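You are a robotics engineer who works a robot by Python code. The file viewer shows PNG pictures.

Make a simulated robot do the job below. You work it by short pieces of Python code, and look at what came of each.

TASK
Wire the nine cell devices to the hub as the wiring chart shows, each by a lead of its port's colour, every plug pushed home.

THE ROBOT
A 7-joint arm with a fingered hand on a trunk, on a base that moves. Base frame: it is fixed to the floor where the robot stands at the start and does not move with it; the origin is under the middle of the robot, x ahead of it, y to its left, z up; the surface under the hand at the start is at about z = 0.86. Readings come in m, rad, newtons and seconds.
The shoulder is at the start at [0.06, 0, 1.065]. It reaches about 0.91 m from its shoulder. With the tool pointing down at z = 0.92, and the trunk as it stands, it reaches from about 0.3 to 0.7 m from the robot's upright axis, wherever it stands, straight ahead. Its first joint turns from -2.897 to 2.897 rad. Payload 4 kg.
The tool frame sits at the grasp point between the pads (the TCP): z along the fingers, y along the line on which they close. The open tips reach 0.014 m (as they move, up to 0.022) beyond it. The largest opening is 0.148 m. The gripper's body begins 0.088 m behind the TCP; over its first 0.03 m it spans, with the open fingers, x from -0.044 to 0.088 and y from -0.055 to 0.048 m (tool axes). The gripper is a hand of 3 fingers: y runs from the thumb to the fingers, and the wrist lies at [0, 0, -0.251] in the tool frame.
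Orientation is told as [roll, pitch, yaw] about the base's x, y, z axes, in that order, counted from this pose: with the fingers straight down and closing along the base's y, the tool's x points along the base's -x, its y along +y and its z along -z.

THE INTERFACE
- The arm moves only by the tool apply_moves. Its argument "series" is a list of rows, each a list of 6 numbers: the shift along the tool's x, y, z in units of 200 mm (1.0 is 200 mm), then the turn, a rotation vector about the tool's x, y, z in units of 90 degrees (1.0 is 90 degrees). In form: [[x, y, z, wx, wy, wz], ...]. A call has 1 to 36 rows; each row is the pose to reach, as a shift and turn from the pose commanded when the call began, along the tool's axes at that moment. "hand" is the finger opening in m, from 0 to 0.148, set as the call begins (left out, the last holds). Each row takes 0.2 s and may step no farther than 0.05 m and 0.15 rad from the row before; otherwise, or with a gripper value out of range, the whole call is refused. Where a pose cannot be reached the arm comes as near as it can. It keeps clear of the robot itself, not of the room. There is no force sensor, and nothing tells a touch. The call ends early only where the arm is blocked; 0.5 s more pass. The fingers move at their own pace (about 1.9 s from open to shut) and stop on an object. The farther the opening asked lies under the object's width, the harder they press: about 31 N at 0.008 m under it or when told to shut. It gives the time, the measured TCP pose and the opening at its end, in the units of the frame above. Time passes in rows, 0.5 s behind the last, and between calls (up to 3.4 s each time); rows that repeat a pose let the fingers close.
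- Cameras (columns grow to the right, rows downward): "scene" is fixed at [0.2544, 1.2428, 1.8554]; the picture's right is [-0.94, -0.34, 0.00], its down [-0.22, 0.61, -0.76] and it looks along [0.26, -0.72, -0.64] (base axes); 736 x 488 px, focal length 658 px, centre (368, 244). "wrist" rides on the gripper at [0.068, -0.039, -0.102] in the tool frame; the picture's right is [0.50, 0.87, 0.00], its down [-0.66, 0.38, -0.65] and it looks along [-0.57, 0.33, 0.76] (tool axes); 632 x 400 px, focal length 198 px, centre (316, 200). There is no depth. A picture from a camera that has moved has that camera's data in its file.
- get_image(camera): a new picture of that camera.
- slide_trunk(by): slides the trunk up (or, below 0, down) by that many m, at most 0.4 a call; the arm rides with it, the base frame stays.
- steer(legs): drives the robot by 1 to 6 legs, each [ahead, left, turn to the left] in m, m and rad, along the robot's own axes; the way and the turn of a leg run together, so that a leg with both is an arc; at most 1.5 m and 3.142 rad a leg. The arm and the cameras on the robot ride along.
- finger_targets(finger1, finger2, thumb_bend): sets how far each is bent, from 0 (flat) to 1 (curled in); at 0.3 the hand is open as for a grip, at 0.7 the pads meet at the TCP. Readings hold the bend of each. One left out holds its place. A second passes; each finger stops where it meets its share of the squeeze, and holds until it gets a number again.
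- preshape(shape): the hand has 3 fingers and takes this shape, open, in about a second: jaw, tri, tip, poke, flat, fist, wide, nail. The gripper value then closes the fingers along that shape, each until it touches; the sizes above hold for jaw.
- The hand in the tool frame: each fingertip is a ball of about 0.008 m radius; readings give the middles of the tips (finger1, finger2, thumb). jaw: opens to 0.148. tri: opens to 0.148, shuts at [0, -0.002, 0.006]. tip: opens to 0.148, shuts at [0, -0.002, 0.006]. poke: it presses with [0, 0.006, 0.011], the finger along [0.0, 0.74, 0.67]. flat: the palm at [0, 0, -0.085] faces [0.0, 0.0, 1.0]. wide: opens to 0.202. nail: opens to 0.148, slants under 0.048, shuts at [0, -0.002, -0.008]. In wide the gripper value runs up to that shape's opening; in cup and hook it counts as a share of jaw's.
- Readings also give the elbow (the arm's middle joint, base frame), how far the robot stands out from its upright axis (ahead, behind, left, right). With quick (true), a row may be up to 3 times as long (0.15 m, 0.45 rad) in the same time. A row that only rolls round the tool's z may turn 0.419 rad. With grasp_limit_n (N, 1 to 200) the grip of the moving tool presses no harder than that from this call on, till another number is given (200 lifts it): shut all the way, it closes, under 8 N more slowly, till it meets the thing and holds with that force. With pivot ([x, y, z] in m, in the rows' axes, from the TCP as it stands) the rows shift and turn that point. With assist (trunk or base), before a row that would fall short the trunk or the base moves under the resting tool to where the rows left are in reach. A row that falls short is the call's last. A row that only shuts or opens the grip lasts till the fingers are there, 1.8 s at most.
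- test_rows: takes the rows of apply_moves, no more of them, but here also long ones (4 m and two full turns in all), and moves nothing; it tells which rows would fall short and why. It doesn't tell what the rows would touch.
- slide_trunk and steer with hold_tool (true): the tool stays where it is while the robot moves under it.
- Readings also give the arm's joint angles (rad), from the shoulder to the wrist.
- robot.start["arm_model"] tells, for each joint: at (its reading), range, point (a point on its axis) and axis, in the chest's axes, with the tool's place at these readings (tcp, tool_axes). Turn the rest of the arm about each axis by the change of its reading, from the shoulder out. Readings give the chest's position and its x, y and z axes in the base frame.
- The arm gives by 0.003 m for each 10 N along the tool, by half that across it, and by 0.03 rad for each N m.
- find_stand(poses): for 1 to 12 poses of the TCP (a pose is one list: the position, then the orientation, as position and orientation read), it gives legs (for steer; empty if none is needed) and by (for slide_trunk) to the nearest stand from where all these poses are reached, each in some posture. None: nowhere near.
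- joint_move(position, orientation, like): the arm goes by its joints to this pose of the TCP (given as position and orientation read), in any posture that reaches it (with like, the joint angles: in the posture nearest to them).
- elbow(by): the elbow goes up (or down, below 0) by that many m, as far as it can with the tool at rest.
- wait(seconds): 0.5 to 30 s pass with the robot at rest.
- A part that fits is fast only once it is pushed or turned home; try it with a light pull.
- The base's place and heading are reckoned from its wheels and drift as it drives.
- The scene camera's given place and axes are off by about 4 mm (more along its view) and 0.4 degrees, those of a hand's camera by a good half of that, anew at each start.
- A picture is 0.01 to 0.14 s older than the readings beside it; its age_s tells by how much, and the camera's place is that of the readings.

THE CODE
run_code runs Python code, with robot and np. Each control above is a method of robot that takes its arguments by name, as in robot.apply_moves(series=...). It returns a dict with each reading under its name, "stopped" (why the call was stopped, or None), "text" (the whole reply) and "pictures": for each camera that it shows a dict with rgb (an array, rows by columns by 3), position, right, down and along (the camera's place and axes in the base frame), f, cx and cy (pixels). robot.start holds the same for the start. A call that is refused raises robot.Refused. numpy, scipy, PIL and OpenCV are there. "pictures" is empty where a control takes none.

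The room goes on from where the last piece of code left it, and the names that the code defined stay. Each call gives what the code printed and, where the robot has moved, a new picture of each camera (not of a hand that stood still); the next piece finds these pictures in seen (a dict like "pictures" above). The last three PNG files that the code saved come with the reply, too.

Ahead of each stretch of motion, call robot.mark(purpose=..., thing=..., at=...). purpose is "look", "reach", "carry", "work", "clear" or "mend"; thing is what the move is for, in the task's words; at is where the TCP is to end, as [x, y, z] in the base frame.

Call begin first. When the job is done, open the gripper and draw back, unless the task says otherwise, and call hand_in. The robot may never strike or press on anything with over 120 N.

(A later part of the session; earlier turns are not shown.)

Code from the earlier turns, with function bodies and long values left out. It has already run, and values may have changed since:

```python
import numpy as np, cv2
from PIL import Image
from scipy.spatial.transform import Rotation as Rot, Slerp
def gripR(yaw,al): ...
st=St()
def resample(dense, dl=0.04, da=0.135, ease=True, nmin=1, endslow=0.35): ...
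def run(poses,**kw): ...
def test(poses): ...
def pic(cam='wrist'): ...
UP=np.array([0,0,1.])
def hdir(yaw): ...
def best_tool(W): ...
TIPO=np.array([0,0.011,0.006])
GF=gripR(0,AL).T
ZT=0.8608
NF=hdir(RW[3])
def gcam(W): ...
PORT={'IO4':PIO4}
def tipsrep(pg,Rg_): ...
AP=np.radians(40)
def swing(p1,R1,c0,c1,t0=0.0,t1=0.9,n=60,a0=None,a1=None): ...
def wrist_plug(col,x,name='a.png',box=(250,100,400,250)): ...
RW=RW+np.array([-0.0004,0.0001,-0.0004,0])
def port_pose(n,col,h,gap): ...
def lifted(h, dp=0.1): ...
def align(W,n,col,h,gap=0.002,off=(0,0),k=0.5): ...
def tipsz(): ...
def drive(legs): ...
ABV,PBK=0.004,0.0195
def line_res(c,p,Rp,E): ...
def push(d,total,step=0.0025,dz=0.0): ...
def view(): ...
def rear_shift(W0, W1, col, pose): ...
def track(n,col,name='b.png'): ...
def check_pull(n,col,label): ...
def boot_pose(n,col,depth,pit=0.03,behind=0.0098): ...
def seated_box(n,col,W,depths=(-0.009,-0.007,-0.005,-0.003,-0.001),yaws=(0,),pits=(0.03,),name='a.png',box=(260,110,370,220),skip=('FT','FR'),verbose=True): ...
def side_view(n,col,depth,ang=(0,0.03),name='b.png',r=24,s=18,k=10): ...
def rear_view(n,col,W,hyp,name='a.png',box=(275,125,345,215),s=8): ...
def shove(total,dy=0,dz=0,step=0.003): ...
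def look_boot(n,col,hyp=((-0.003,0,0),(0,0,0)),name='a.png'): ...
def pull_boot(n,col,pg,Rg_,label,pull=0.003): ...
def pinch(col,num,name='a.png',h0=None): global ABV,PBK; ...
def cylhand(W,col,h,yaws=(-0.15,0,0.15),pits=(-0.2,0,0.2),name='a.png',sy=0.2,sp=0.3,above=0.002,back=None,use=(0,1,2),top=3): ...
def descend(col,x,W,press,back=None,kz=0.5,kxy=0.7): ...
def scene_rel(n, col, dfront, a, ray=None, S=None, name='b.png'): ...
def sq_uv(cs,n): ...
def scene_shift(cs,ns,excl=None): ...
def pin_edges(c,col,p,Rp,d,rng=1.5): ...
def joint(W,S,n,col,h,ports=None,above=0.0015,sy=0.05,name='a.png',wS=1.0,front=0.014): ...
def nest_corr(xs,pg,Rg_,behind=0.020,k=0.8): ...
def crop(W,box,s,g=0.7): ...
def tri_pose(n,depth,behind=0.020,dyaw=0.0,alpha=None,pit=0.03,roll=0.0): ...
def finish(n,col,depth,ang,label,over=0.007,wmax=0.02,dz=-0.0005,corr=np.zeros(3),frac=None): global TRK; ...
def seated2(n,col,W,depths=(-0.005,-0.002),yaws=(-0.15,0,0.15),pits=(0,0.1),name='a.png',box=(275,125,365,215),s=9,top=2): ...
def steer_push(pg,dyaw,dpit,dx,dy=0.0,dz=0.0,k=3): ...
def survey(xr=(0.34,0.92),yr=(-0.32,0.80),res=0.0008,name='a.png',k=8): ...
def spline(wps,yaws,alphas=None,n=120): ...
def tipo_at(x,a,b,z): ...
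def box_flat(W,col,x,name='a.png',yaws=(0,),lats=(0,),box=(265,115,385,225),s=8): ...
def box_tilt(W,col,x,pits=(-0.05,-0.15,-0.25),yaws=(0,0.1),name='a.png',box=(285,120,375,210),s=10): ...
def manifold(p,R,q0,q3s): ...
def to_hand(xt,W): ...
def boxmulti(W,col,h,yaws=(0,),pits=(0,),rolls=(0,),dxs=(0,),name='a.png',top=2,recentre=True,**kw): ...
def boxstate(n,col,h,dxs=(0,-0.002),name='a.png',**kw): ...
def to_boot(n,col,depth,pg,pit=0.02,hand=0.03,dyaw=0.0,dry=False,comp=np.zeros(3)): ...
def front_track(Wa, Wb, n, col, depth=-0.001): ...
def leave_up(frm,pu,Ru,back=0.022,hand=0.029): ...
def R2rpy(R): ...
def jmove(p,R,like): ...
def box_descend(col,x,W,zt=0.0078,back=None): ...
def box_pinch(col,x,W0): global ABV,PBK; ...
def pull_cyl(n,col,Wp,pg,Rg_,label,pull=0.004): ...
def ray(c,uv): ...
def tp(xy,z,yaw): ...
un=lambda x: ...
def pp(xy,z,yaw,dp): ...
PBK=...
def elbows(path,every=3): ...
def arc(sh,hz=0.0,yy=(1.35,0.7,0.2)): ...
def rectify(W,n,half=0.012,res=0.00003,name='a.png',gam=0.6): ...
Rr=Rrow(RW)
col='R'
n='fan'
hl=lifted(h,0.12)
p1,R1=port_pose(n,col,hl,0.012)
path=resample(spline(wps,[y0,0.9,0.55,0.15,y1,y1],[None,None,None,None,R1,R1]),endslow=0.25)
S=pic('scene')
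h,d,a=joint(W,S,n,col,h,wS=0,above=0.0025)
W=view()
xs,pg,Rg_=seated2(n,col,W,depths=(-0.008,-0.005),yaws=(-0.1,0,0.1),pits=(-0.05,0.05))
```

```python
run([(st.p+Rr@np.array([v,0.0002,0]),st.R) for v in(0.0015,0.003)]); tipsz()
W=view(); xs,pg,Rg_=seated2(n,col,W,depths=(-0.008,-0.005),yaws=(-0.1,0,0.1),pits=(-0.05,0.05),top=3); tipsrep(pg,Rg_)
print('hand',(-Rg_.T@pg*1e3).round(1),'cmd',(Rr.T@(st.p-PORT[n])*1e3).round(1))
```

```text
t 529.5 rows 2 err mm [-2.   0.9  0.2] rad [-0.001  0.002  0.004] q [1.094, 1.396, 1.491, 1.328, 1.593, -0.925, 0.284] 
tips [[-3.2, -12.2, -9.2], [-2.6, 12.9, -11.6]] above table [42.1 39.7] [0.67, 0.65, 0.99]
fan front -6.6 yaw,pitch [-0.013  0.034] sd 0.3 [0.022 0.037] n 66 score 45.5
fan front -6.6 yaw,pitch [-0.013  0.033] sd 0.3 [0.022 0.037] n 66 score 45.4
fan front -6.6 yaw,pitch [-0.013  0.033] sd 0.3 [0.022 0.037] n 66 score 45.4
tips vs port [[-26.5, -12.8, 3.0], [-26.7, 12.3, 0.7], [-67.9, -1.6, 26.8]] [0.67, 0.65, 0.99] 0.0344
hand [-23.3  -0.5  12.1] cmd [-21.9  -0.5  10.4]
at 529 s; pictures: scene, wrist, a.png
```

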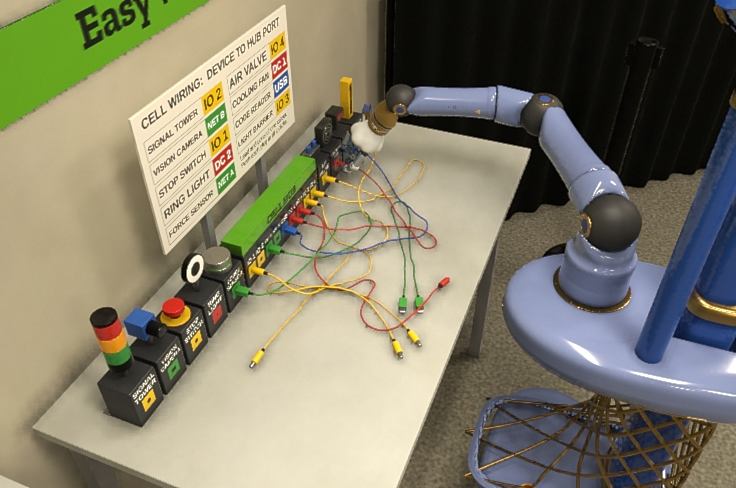

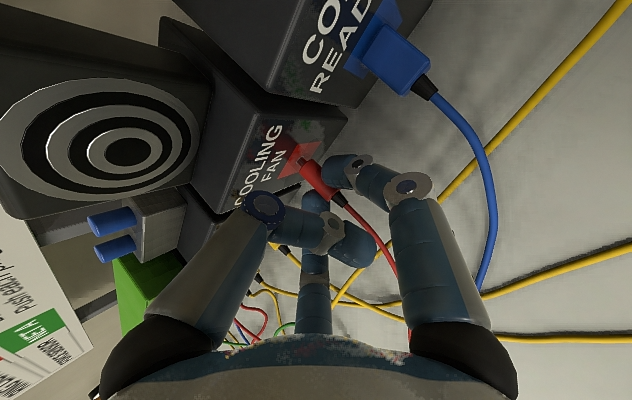

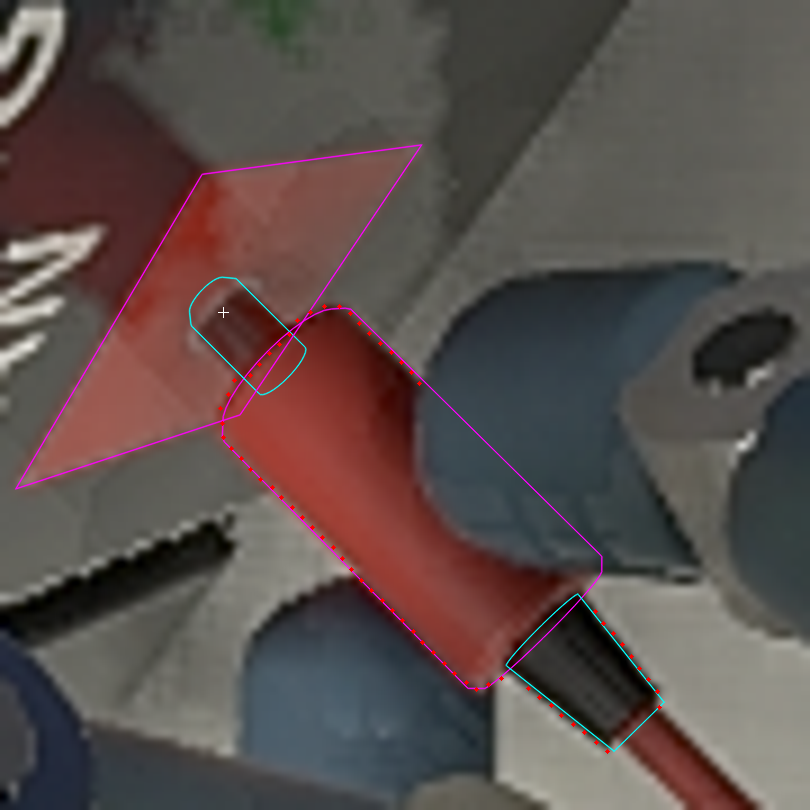

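```python
run([(st.p+Rr@np.array([v,0.0002,z]),st.R) for v,z in((0.0015,0.0005),(0.003,0.0007))]); tipsz()
W=view(); xs,pg,Rg_=seated2(n,col,W,depths=(-0.007,-0.004),yaws=(-0.1,0,0.1),pits=(-0.05,0.05),top=3); tipsrep(pg,Rg_)
print('hand',(-Rg_.T@pg*1e3).round(1),'cmd',(Rr.T@(st.p-PORT[n])*1e3).round(1))
```

```text
t 530.3 rows 2 err mm [-1.2  0.2  1.5] rad [-0.     0.001  0.004] q [1.086, 1.396, 1.491, 1.314, 1.597, -0.927, 0.279] 
tips [[-3.3, -11.0, -8.6], [-2.2, 10.2, -9.5]] above table [44.7 43.8] [0.68, 0.67, 1.0]
fan front -6.8 yaw,pitch [-0.05   0.206] sd 0.3 [0.022 0.039] n 54 score 33.1
fan front -6.8 yaw,pitch [-0.042  0.192] sd 0.3 [0.023 0.041] n 54 score 32.3
fan front -6.8 yaw,pitch [-0.046  0.198] sd 0.3 [0.023 0.04 ] n 54 score 31.9
tips vs port [[-23.2, -10.9, 4.8], [-22.7, 10.3, 3.8], [-64.5, -0.9, 27.8]] [0.68, 0.67, 1.0] 0.034
hand [-19.9   0.2  13.2] cmd [-18.9  -0.3  11.1]
at 530 s; pictures: scene, wrist, a.png
```

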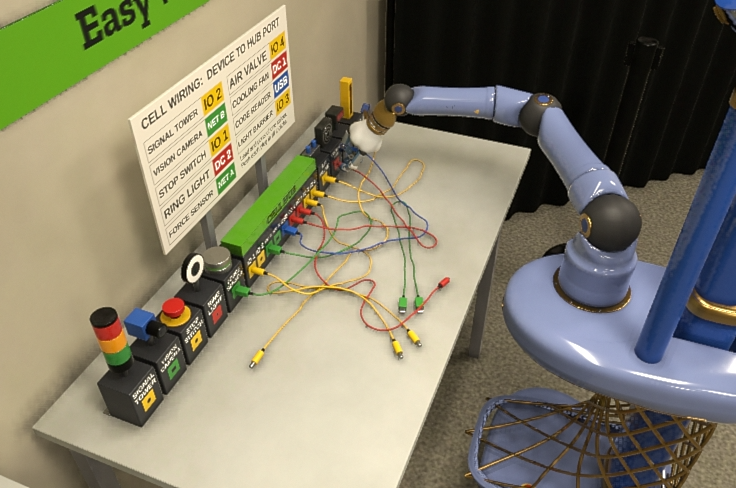

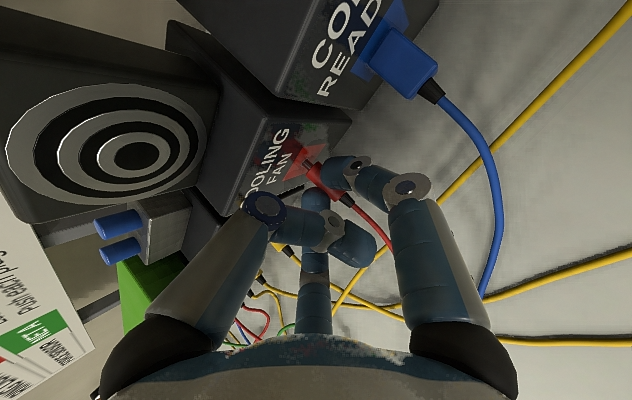

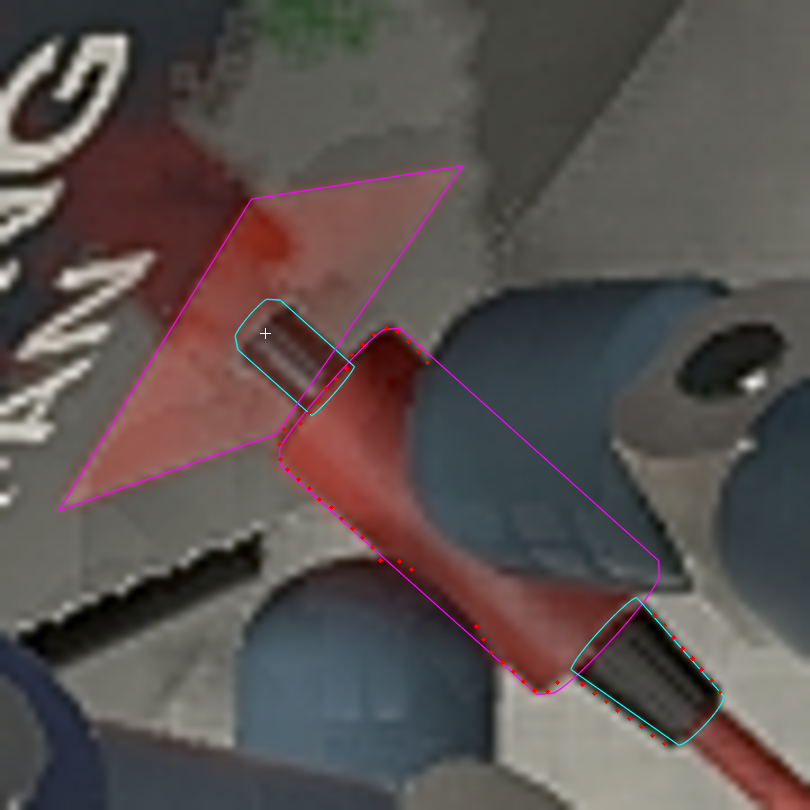

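```python
W=view(); xs,pg,Rg_=seated2(n,col,W,depths=(-0.007,),yaws=(-0.1,0,0.1),pits=(0.1,0.2,0.3),top=3)
S=survey(xr=(0.50,0.92),yr=(-0.32,0.20),res=0.0005,name='b.png')
```

```text
fan front -6.8 yaw,pitch [-0.05   0.205] sd 0.3 [0.022 0.039] n 54 score 33.5
fan front -6.8 yaw,pitch [-0.051  0.209] sd 0.3 [0.022 0.039] n 54 score 33.3
fan front -6.8 yaw,pitch [-0.051  0.209] sd 0.3 [0.022 0.039] n 54 score 33.2
at 530 s; pictures: a.png, b.png
```

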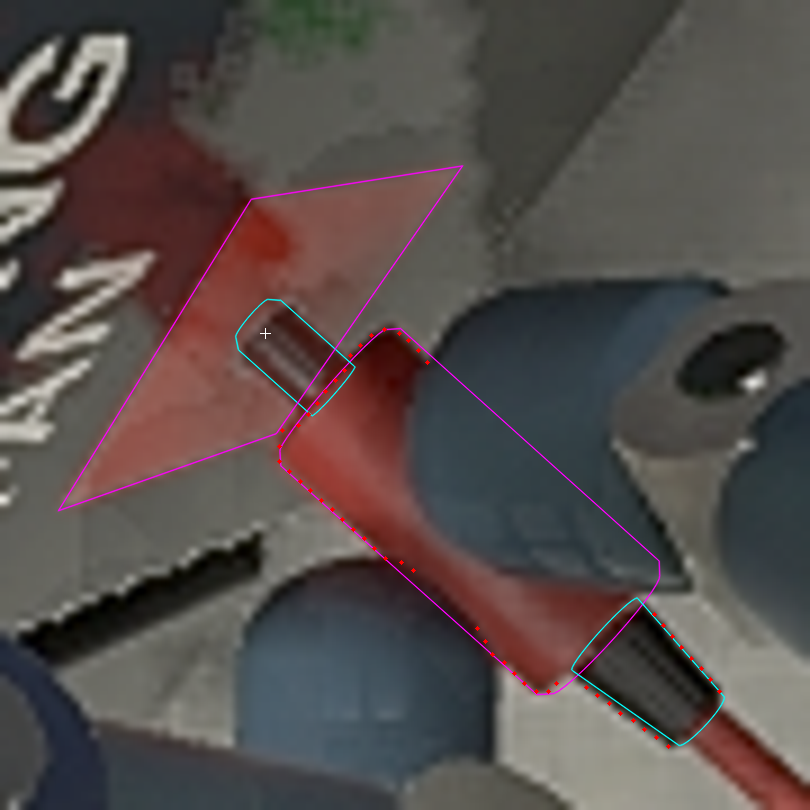

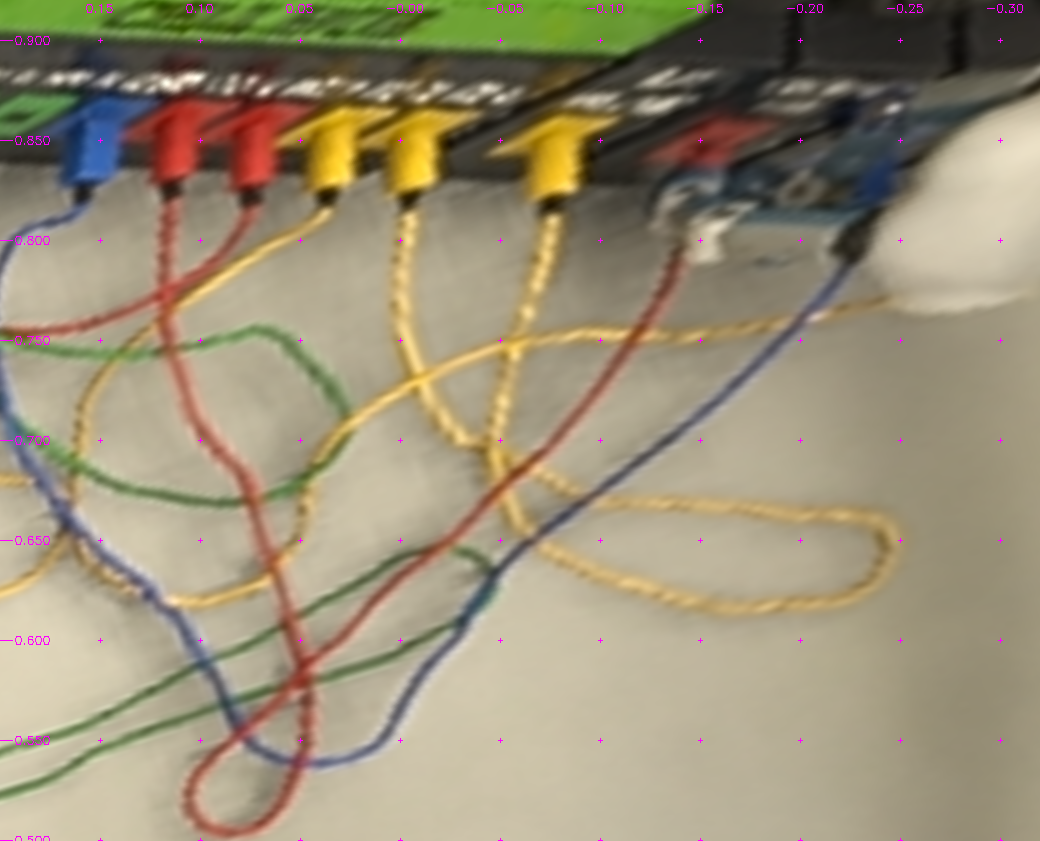

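```python
G=st.R@GF; port=st.p+G@pg
Rt=gripR(RW[3],AP); pt=np.r_[(port+Rr@np.array([-0.046,-0.003,0]))[:2],ZT+0.0205]
sl=Slerp([0,1],Rot.from_matrix([st.R,Rt]))
p0=st.p.copy()
path=[(p0+Rr@np.array([-0.003,0,0]),st.R),(p0+Rr@np.array([-0.009,0,-0.002]),st.R),(p0+(pt-p0)*[0.7,0.6,0.35],sl(0.4).as_matrix()),(p0+(pt-p0)*[0.95,0.9,0.68],sl(0.8).as_matrix()),(p0+(pt-p0)*[1,1,0.9],Rt),(pt,Rt)]
robot.mark(purpose='mend',thing='red plug slipped low in the pinch: set it down to pinch it deeper',at=pt.tolist())
r=test(path); run(path); tipsz()
W=view()
c=gcam(W); Image.fromarray((255*(c['rgb']/255.)**0.65).astype(np.uint8)).crop((250,110,430,270)).resize((1080,960),Image.BICUBIC).save('a.png')
```

```text
every row is in reach
fingertips at the last pose, as now bent (base frame): [[0.778, -0.114, 0.873], [0.78, -0.092, 0.872], [0.736, -0.102, 0.893]]
t 531.9 rows 6 err mm [-0.8 -0.1  2.9] rad [0.    0.    0.007] q [1.204, 1.429, 1.449, 1.511, 1.44, -0.805, 0.44] 
tips [[-0.8, -11.1, -6.1], [-1.4, 9.5, -8.4]] above table [17.3 14.9] [0.69, 0.68, 1.0]
at 532 s; pictures: scene, wrist, a.png
```

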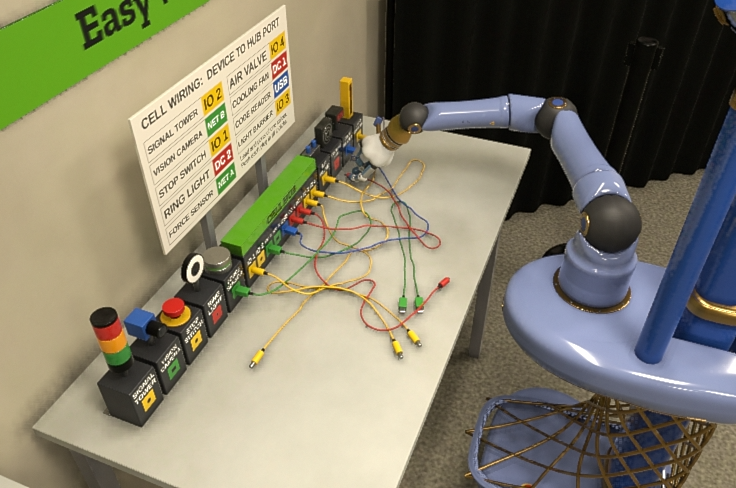

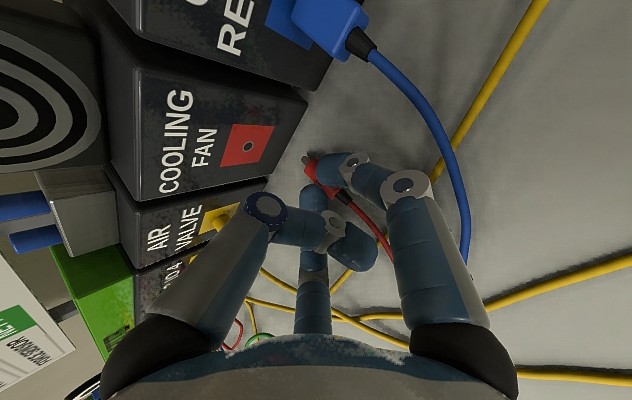

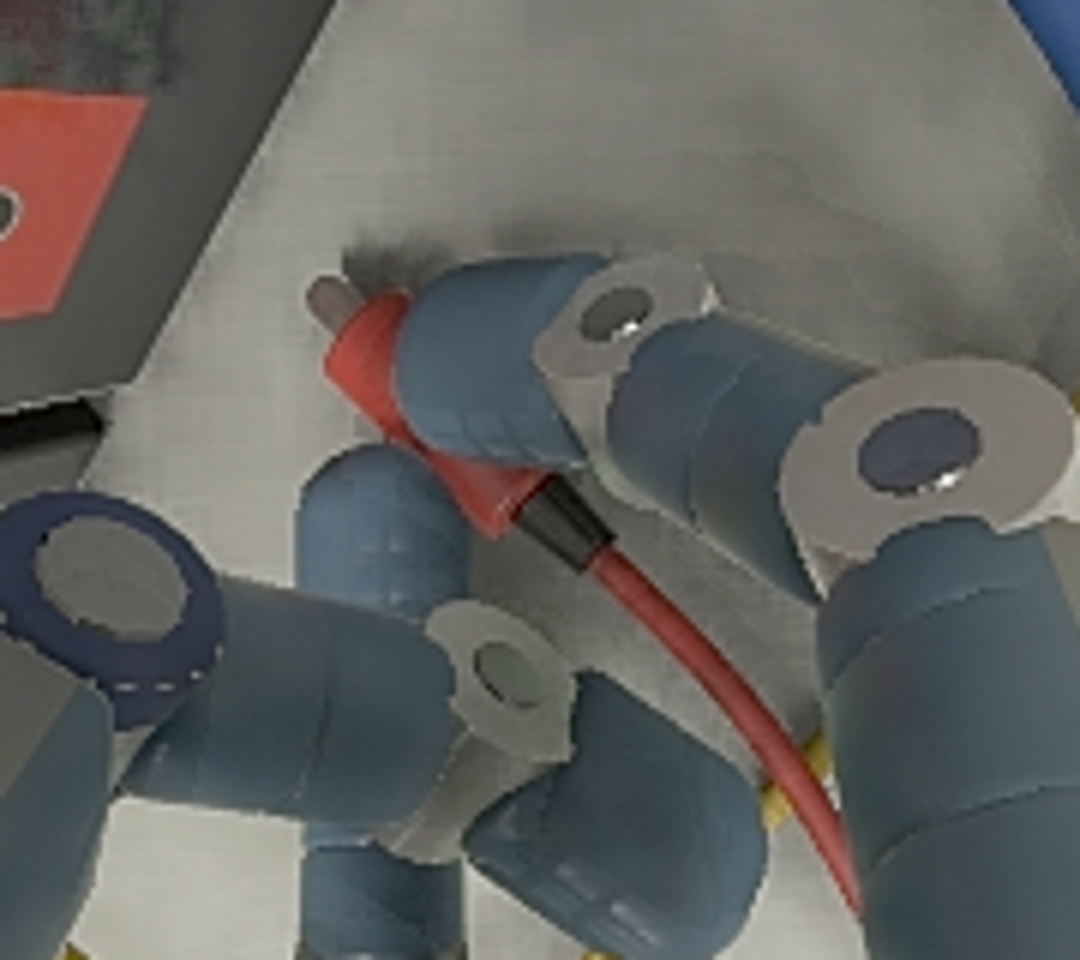

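```python
st.last=robot.finger_targets(finger1=0.625,finger2=0.625); tipsz()
x0=np.r_[st.p[:2]+0.014*hdir(RW[3])[:2],RW[3]]
x,W=wrist_plug(col,x0); print(x, (x[:2]-st.p[:2])*1e3)
```

```text
tips [[-5.6, -20.5, -9.9], [-5.8, 20.5, -12.0]] above table [10.3  8.1] [0.62, 0.62, 1.0]
vs cmd: cam [-1.1 -0.9  1.8] [0.0004 0.0006 0.007 ] read [ 0.  -0.3 -0.2] [-0.0009  0.0022  0.0079] fk [ 0.5 -0.2  1.4] [-0.0006  0.0001  0.009 ]
wrist plug [ 0.8039 -0.1177 -0.4251] 0.099 edges [ 0.8036 -0.1175 -0.4104] 90 0.45
[ 0.80372094 -0.11761105 -0.41779201] [ 21.73080597 -14.60270974]
at 533 s; pictures: scene, wrist, a.png
```

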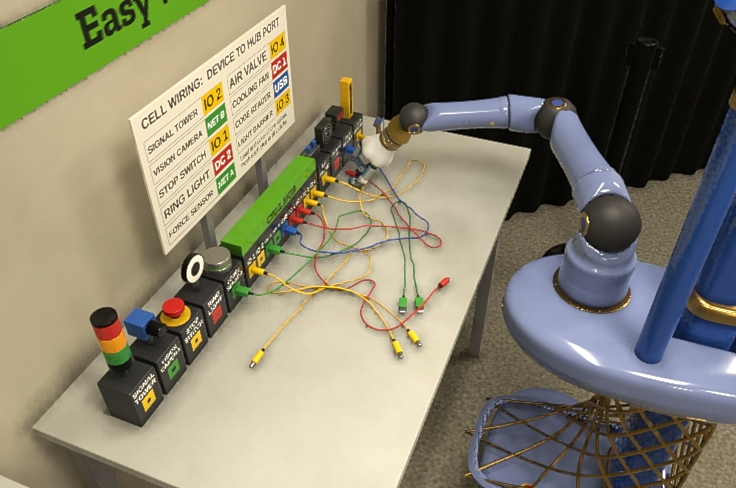

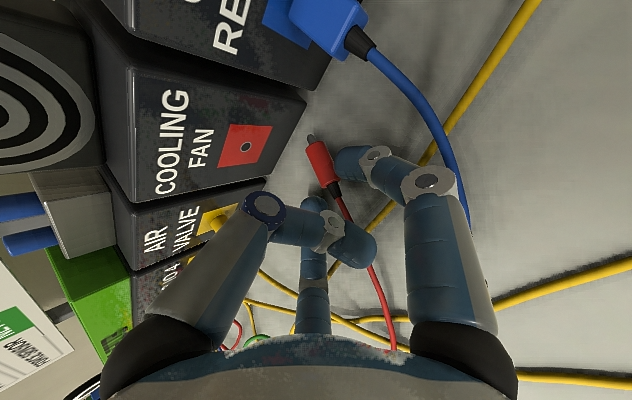

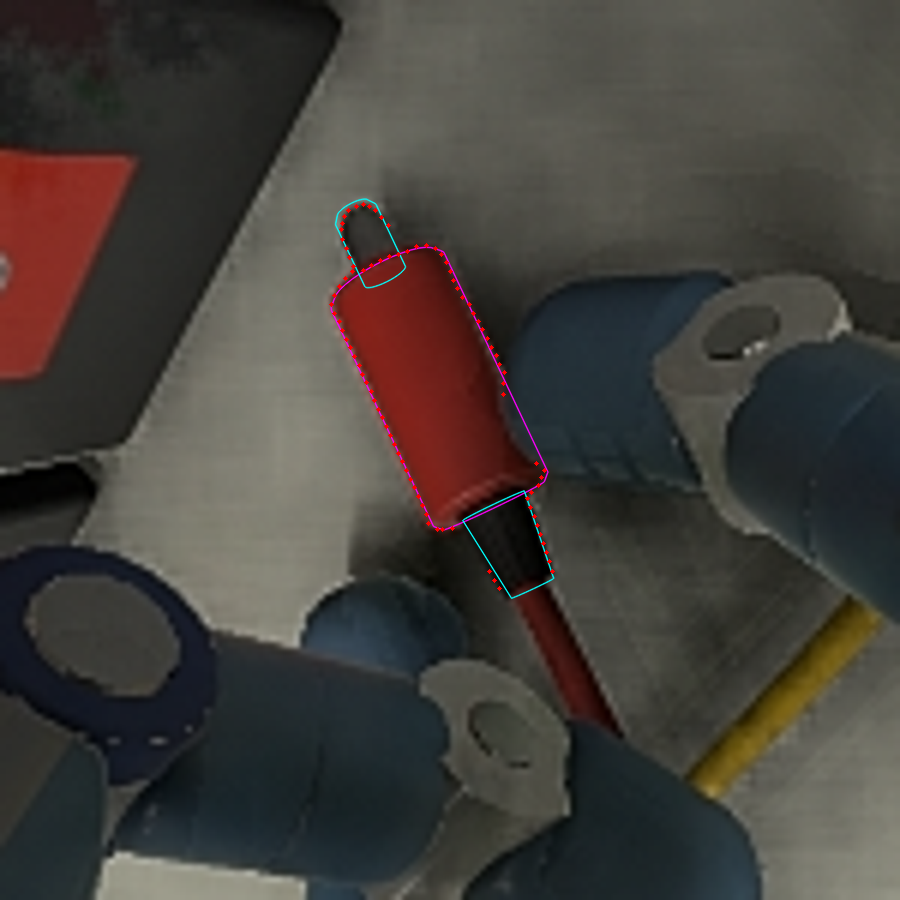

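```python
pb,Rb=best_tool(W); lag=(pb-st.p)*[0.7,0.7,0.0]
Rg=gripR(x[2],AP); g=np.r_[x[:2],ZT+0.003]-0.025*hdir(x[2]); p1=g-Rg@TIPO-lag
sl=Slerp([0,1],Rot.from_matrix([st.R,Rg])); p0=st.p.copy()
path=[(p0+(p1-p0)*[t,t,0]+z*UP,sl(t).as_matrix()) for t,z in((0.25,0.003),(0.6,0.004),(0.9,0.003))]+[(p1+0.003*UP,Rg),(p1,Rg)]
robot.mark(purpose='mend',thing='red plug: pinch it deeper',at=p1.tolist())
test(path); run(path); tipsz()
x2,W=wrist_plug(col,x); pb,Rb=best_tool(W); t=(pb+Rb@np.array(st.last['fingertips'][:2]).mean(0)); print('hand z',(pb[2]-ZT)*1e3,'behind',(x2[:2]-t[:2])@hdir(x2[2])[:2]*1e3,'side',(t[:2]-x2[:2])@hdir(x2[2]+np.pi/2)[:2]*1e3)
```

```text
every row is in reach
fingertips at the last pose, as now bent (base frame): [[0.773, -0.126, 0.864], [0.788, -0.09, 0.864], [0.743, -0.091, 0.887]]
t 534.8 rows 5 err mm [-0.3  0.2  3.7] rad [-0.001 -0.01   0.003] q [1.108, 1.368, 1.377, 1.555, 1.162, -0.953, 1.072] 
tips [[-4.7, -18.4, -9.3], [-4.7, 18.9, -9.6]] above table [8.9 8.6] [0.63, 0.63, 1.0]
vs cmd: cam [-0.9 -1.1  3.7] [-0.0034 -0.0071  0.0017] read [-0.3  0.2  3.7] [-0.0012 -0.0102  0.003 ] fk [-0.7 -0.2  4.1] [-0.0016 -0.0091  0.0032]
wrist plug [ 0.8042 -0.1186 -0.4302] 0.083 edges [ 0.8038 -0.1185 -0.4247] 87 0.38
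hand z 18.495873411742856 behind 25.895247989246002 side 0.7107873702901066
at 535 s; pictures: scene, wrist, a.png
```

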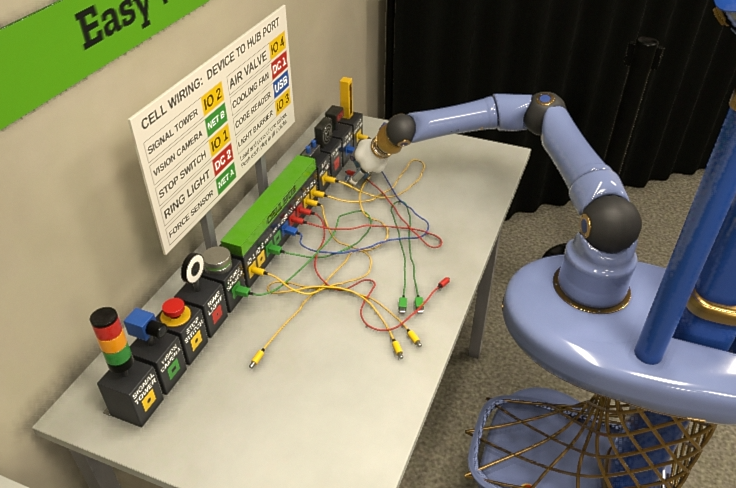

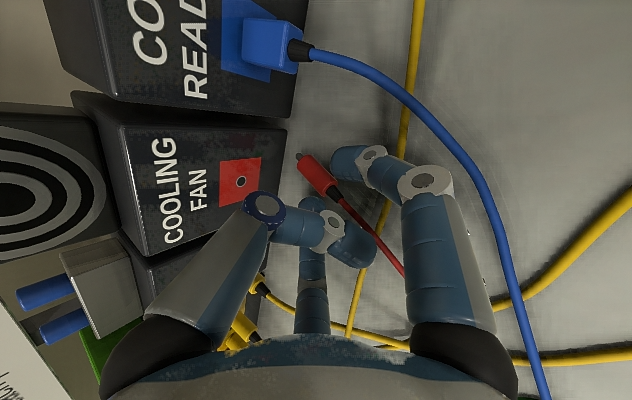

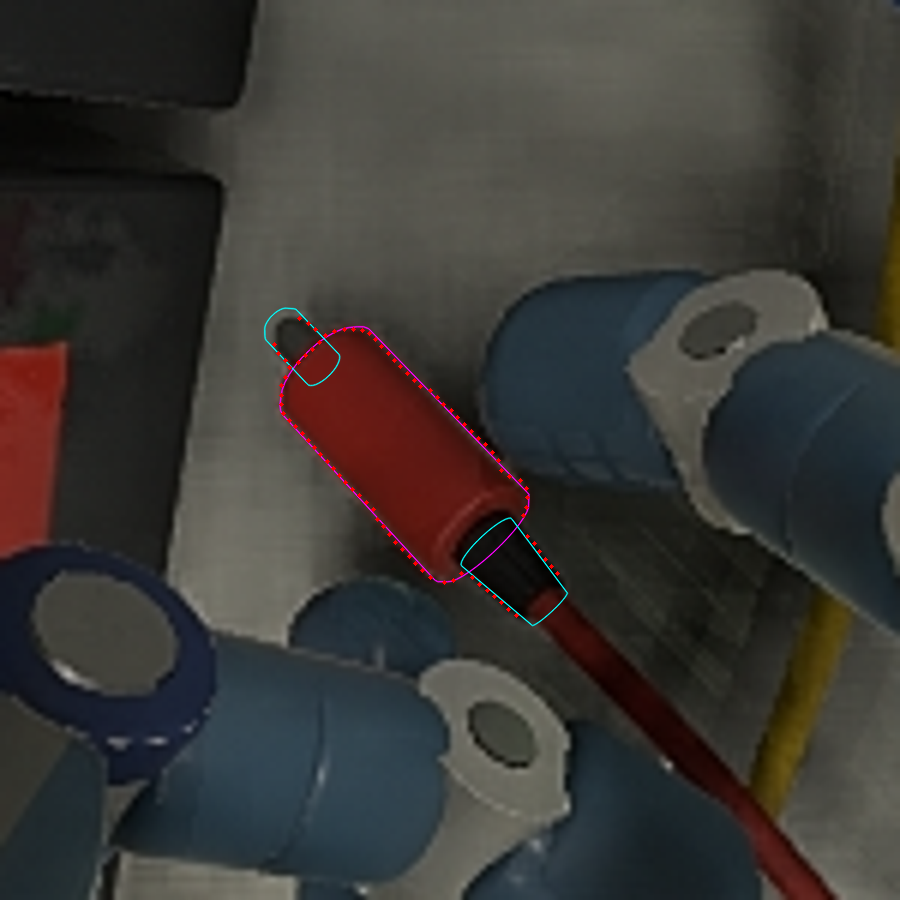

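```python
h=pinch(col,0.9); print(h.round(4),ABV,PBK)
```

```text
tips [[-1.3, -11.2, -4.7], [-2.8, 12.4, -4.9]] above table [10.3 10. ] [0.7, 0.68, 1.0]
vs cmd: cam [-1.7 -0.3  0.1] [-0.0013 -0.004   0.0053] read [-0.6 -0.3  0.3] [-0.0018 -0.0067  0.007 ] fk [-0.3 -0.1  1. ] [-0.001  -0.0056  0.006 ]
in hand mm [21.34  1.72 -3.95] ypr [ 0.014 -0.06   0.   ] sd [0.37 0.48 0.74] [0.016 0.026 0.001] n 79 rms 0.43
pinch behind front 23.4 tips above axis -2.2
[ 0.0213  0.0017 -0.004   0.0136 -0.0605  0.    ] -0.002233723223407525 0.023305810303537452
at 536 s; pictures: scene, wrist, a.png
```

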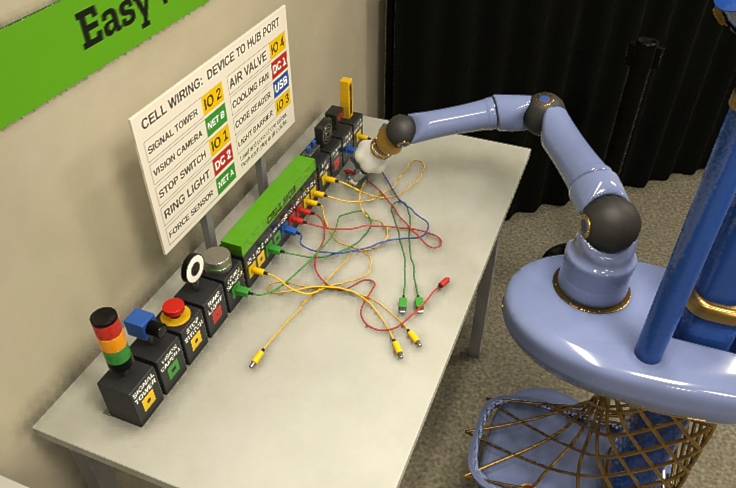

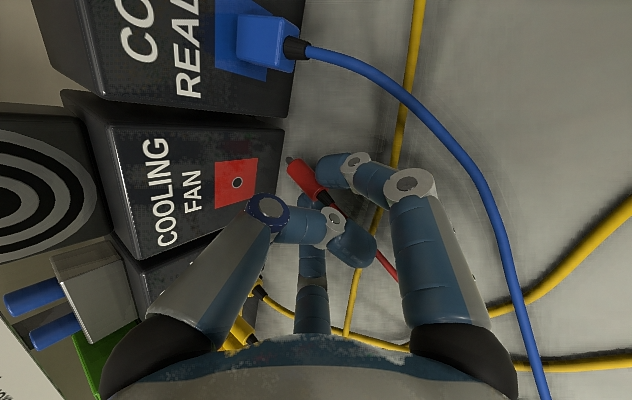

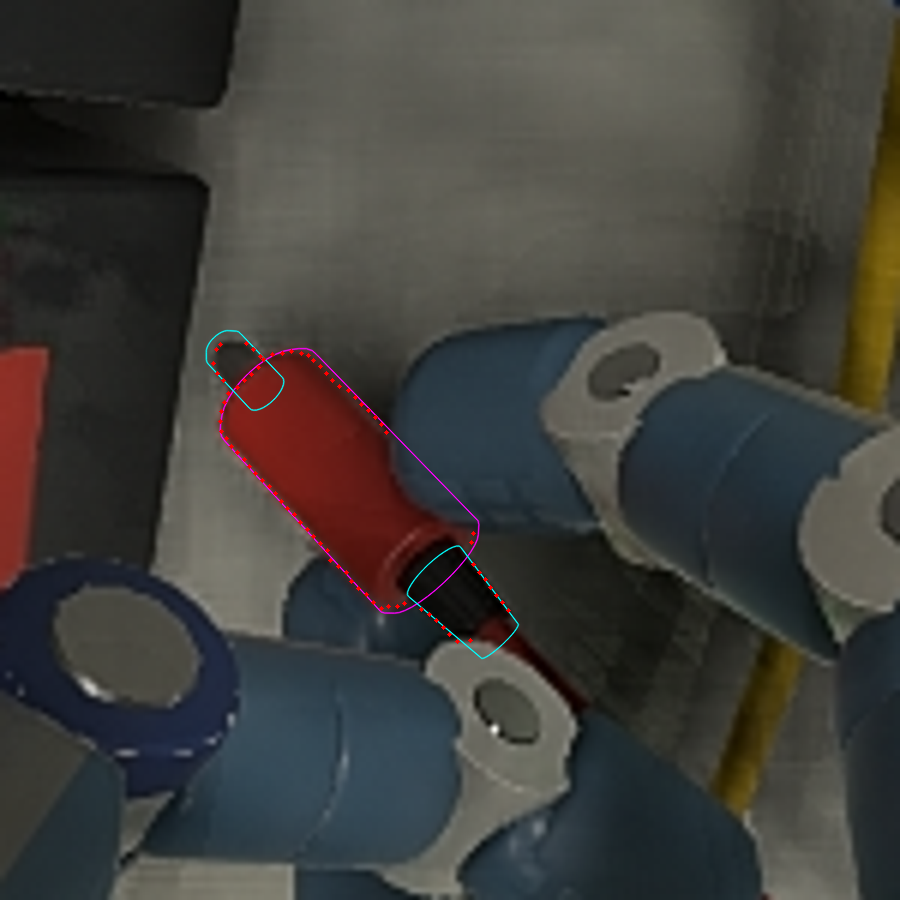

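```python
W=view(); h,E=cylhand(W,col,h,pits=(-0.3,-0.15,0,0.15),above=-0.002,top=4)
```

```text
in hand 52.9 80 [21.9  3.4 -6.2] [ 0.094 -0.169] sd [0.3 0.4 0.6] [0.015 0.022] pinch [-24.   -0.5  -2.6]
in hand 52.8 81 [21.8  3.3 -6.2] [ 0.096 -0.174] sd [0.3 0.4 0.6] [0.015 0.021] pinch [-23.9  -0.4  -2.8]
in hand 52.8 81 [21.8  3.3 -6.2] [ 0.096 -0.174] sd [0.3 0.4 0.6] [0.015 0.021] pinch [-23.9  -0.4  -2.8]
in hand 52.7 81 [21.8  3.3 -6.2] [ 0.096 -0.175] sd [0.3 0.4 0.6] [0.015 0.021] pinch [-23.9  -0.4  -2.8]
at 536 s; pictures: a.png
```

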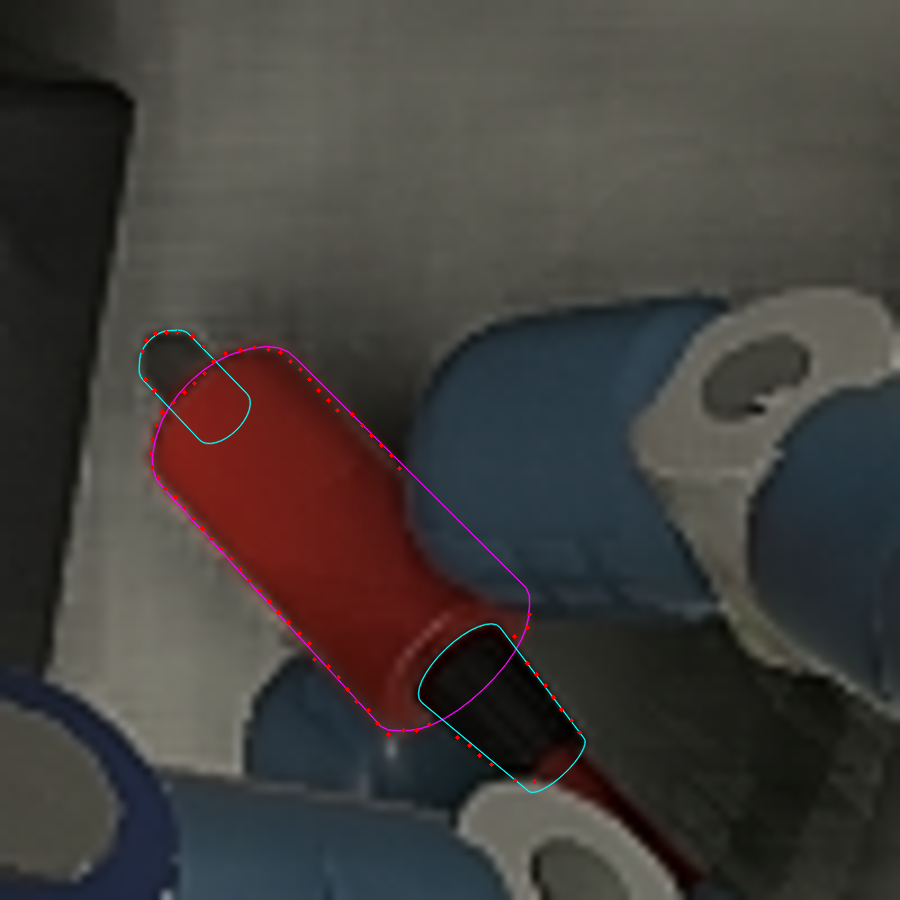

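```python
hl=lifted(h,0.05); p1,R1=port_pose(n,col,hl,0.010); p1=p1+0.001*UP
path=resample(swing(p1,R1,0.018*UP-0.002*NF,-0.004*NF-0.006*UP,0.15,1.0),dl=0.012,da=0.11)
print(len(path),p1.round(4)); test(path)
robot.mark(purpose='carry',thing='red plug to the cooling fan port',at=p1.tolist())
run(path); tipsz()
W=view(); h,E=cylhand(W,col,hl,above=-0.002); S=pic('scene'); h,d,a=joint(W,S,n,col,h,wS=0,above=-0.002,sy=0.1)
```

```text
5 [ 0.786  -0.1009  0.9048]
every row is in reach
fingertips at the last pose, as now bent (base frame): [[0.784, -0.112, 0.9], [0.784, -0.088, 0.899], [0.739, -0.095, 0.913]]
t 537.0 rows 5 err mm [ 0.6 -0.   1.7] rad [ 0.001 -0.003  0.003] q [1.22, 1.398, 1.443, 1.593, 1.274, -0.77, 0.703] 
tips [[-1.3, -11.2, -4.7], [-2.8, 12.4, -4.9]] above table [40.8 40.7] [0.7, 0.68, 1.0]
in hand 49.5 66 [21.8  4.  -6.4] [ 0.123 -0.189] sd [0.3 0.4 0.6] [0.023 0.033] pinch [-23.9  -0.4  -2.9]
in hand 48.2 71 [21.7  3.6 -6. ] [ 0.109 -0.176] sd [0.3 0.4 0.6] [0.024 0.034] pinch [-23.7  -0.5  -3. ]
in hand 48.0 70 [21.7  3.7 -6. ] [ 0.11  -0.176] sd [0.3 0.4 0.6] [0.024 0.034] pinch [-23.8  -0.5  -3. ]
joint [21.6  3.2 -5.5] [ 0.092 -0.158 -0.    -0.134] sd [0.3 0.4 0.6] [0.014 0.021 0.001 0.105] pinch [-23.6  -0.4  -3.1] scene shift px [-0.17 -0.41  0.18] n 82 96
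tip vs hole mm (in,left,up) [-9.72  0.31  1.92] body front [-18.13   0.31   2.22] yaw,pitch,roll [-0.    -0.036  0.001]
at 537 s; pictures: scene, wrist, a.png, b.png
```

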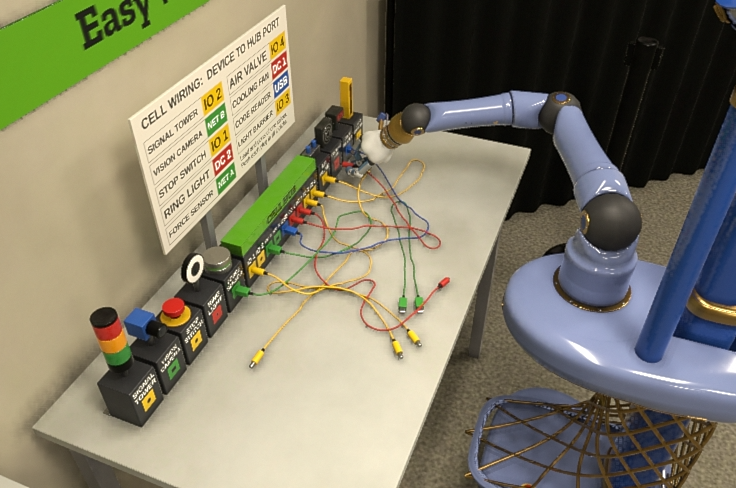

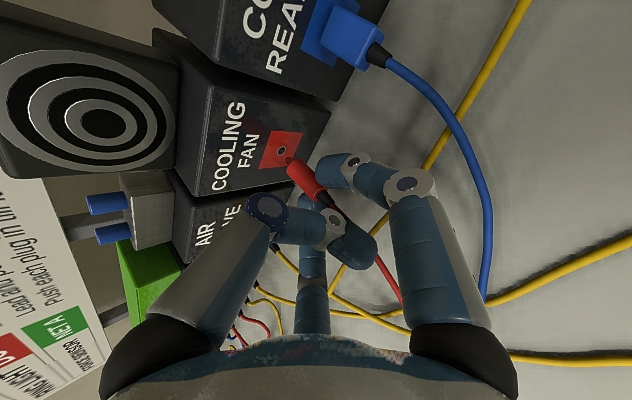

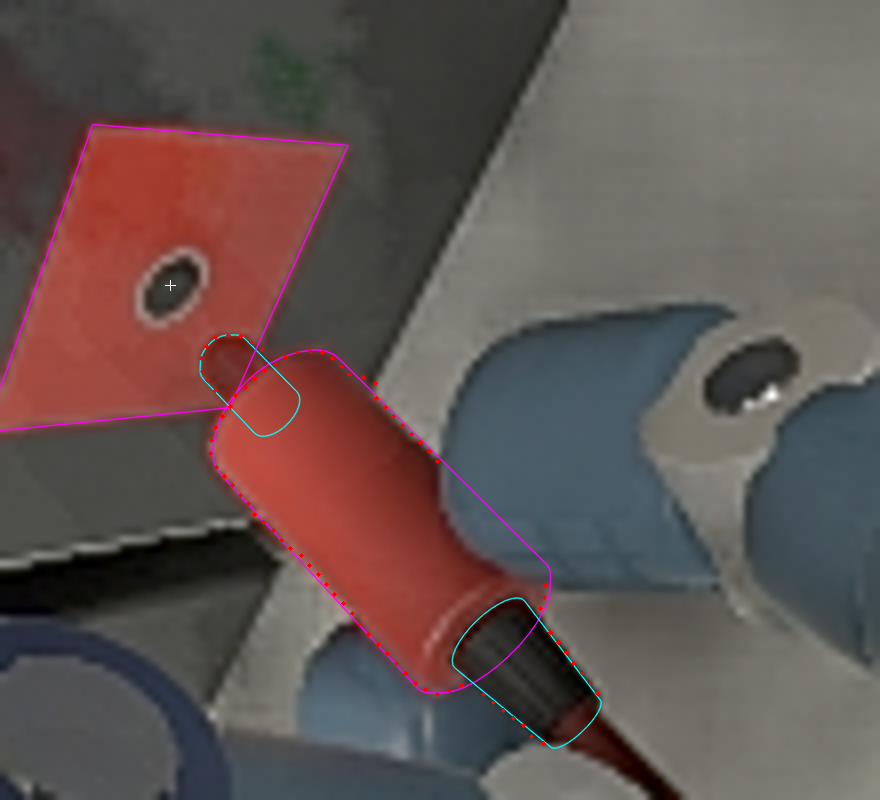

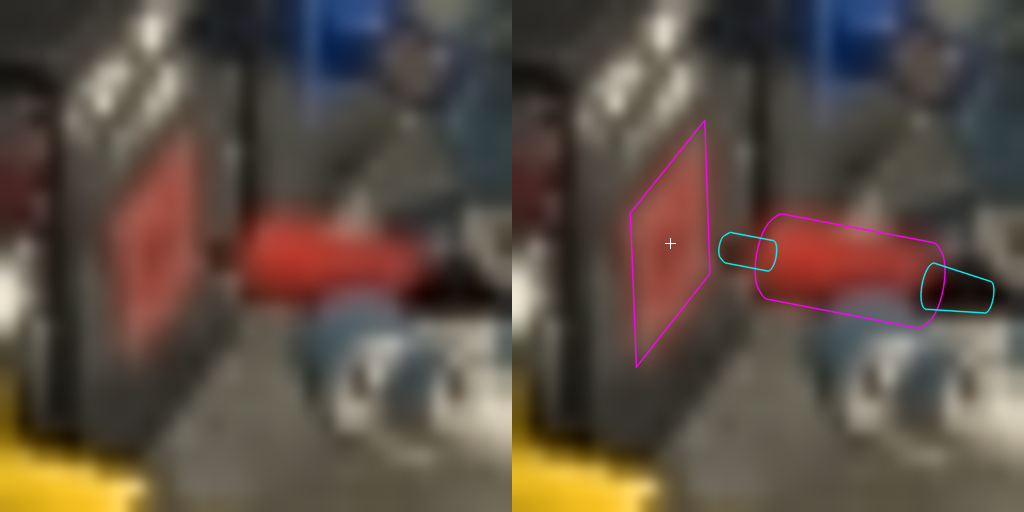

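```python
align(W,n,col,h,gap=0.002); tipsz()
W=view(); S=pic('scene'); h,d,a=joint(W,S,n,col,h,wS=0,above=-0.003,sy=0.15)
```

```text
t 537.8 rows 3 err mm [-1.2  0.2  0.7] rad [-0.     0.006  0.005] q [1.215, 1.41, 1.435, 1.59, 1.225, -0.74, 0.731] 
tips [[-1.3, -11.2, -4.7], [-2.8, 12.4, -4.9]] above table [37.3 37.1] [0.7, 0.68, 1.0]
joint [21.6  3.1 -5.3] [ 0.089 -0.154 -0.    -0.149] sd [0.3 0.4 0.7] [0.016 0.022 0.001 0.105] pinch [-23.5  -0.4  -3.1] scene shift px [-0.24 -0.44  0.22] n 79 82
tip vs hole mm (in,left,up) [-2.89 -0.07  1.06] body front [-11.3   -0.06   1.07] yaw,pitch,roll [-0.001 -0.002 -0.003]
at 538 s; pictures: scene, wrist, a.png, b.png
```

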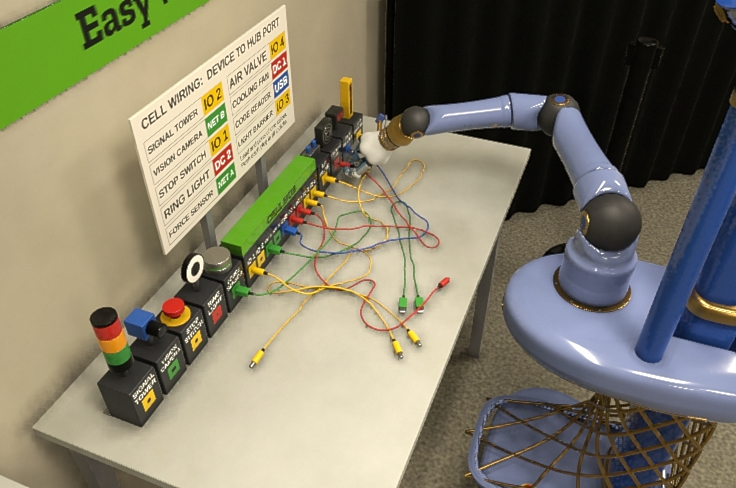

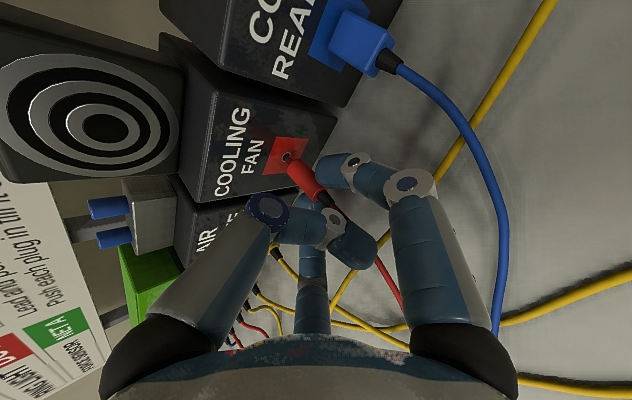

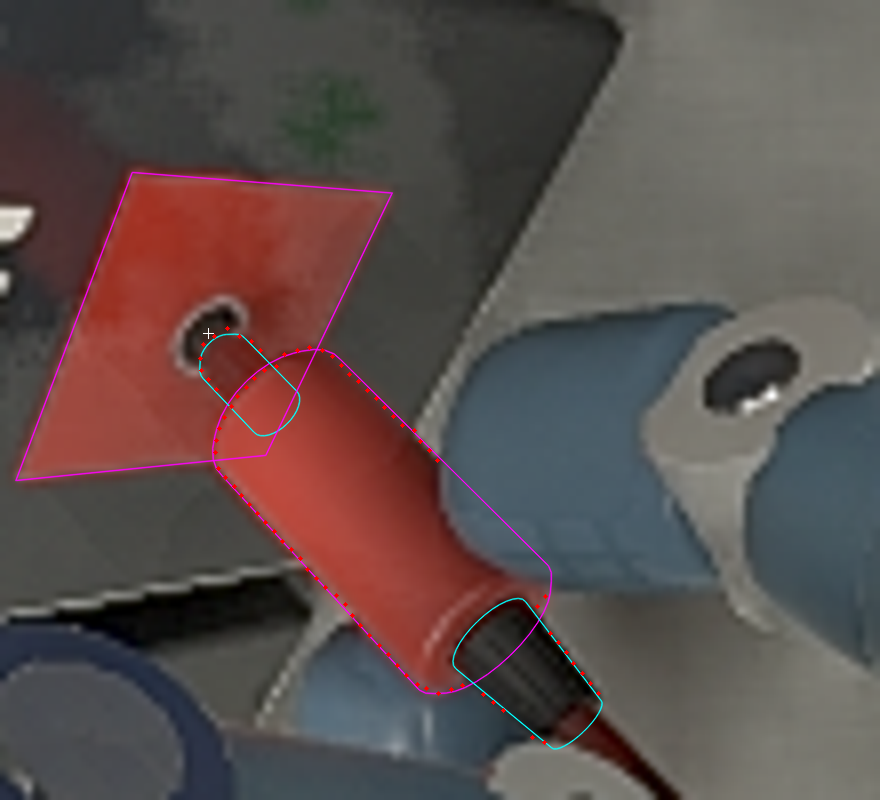

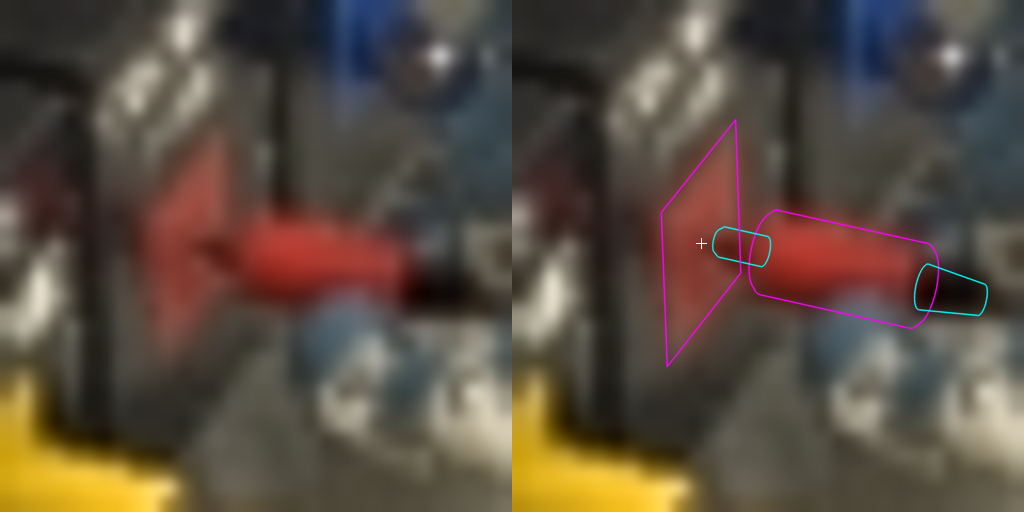

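```python
robot.mark(purpose='work',thing='push the red plug into the cooling fan port',at=(st.p+0.0065*NF).tolist())
push(d*[1,1,0.85],0.0062,step=0.002); tipsz()
W=view(); xs,pg,Rg_=seated2(n,col,W,depths=(-0.008,-0.005),yaws=(-0.1,0,0.1),pits=(-0.05,0.05),top=3); tipsrep(pg,Rg_)
print('hand',(-Rg_.T@pg*1e3).round(1),'cmd',(Rr.T@(st.p-PORT[n])*1e3).round(1))
```

```text
t 539.0 rows 5 err mm [-1.4 -0.2  0.8] rad [-0.001  0.006  0.002] q [1.199, 1.414, 1.431, 1.567, 1.23, -0.738, 0.723] 
tips [[-1.3, -11.2, -4.7], [-3.8, 13.1, -5.7]] above table [36.5 35.4] [0.7, 0.68, 1.0]
fan front -6.9 yaw,pitch [-0.038  0.113] sd 0.5 [0.031 0.047] n 70 score 55.3
fan front -7.0 yaw,pitch [-0.034  0.107] sd 0.5 [0.032 0.048] n 70 score 55.0
fan front -6.9 yaw,pitch [-0.039  0.112] sd 0.5 [0.032 0.048] n 71 score 54.8
tips vs port [[-30.4, -12.5, -3.5], [-30.6, 11.9, -4.5], [-76.8, 2.3, 7.9]] [0.7, 0.68, 1.0] 0.0345
hand [-28.8  -1.5   1.5] cmd [-27.   -1.6   0.1]
at 539 s; pictures: scene, wrist, a.png
```

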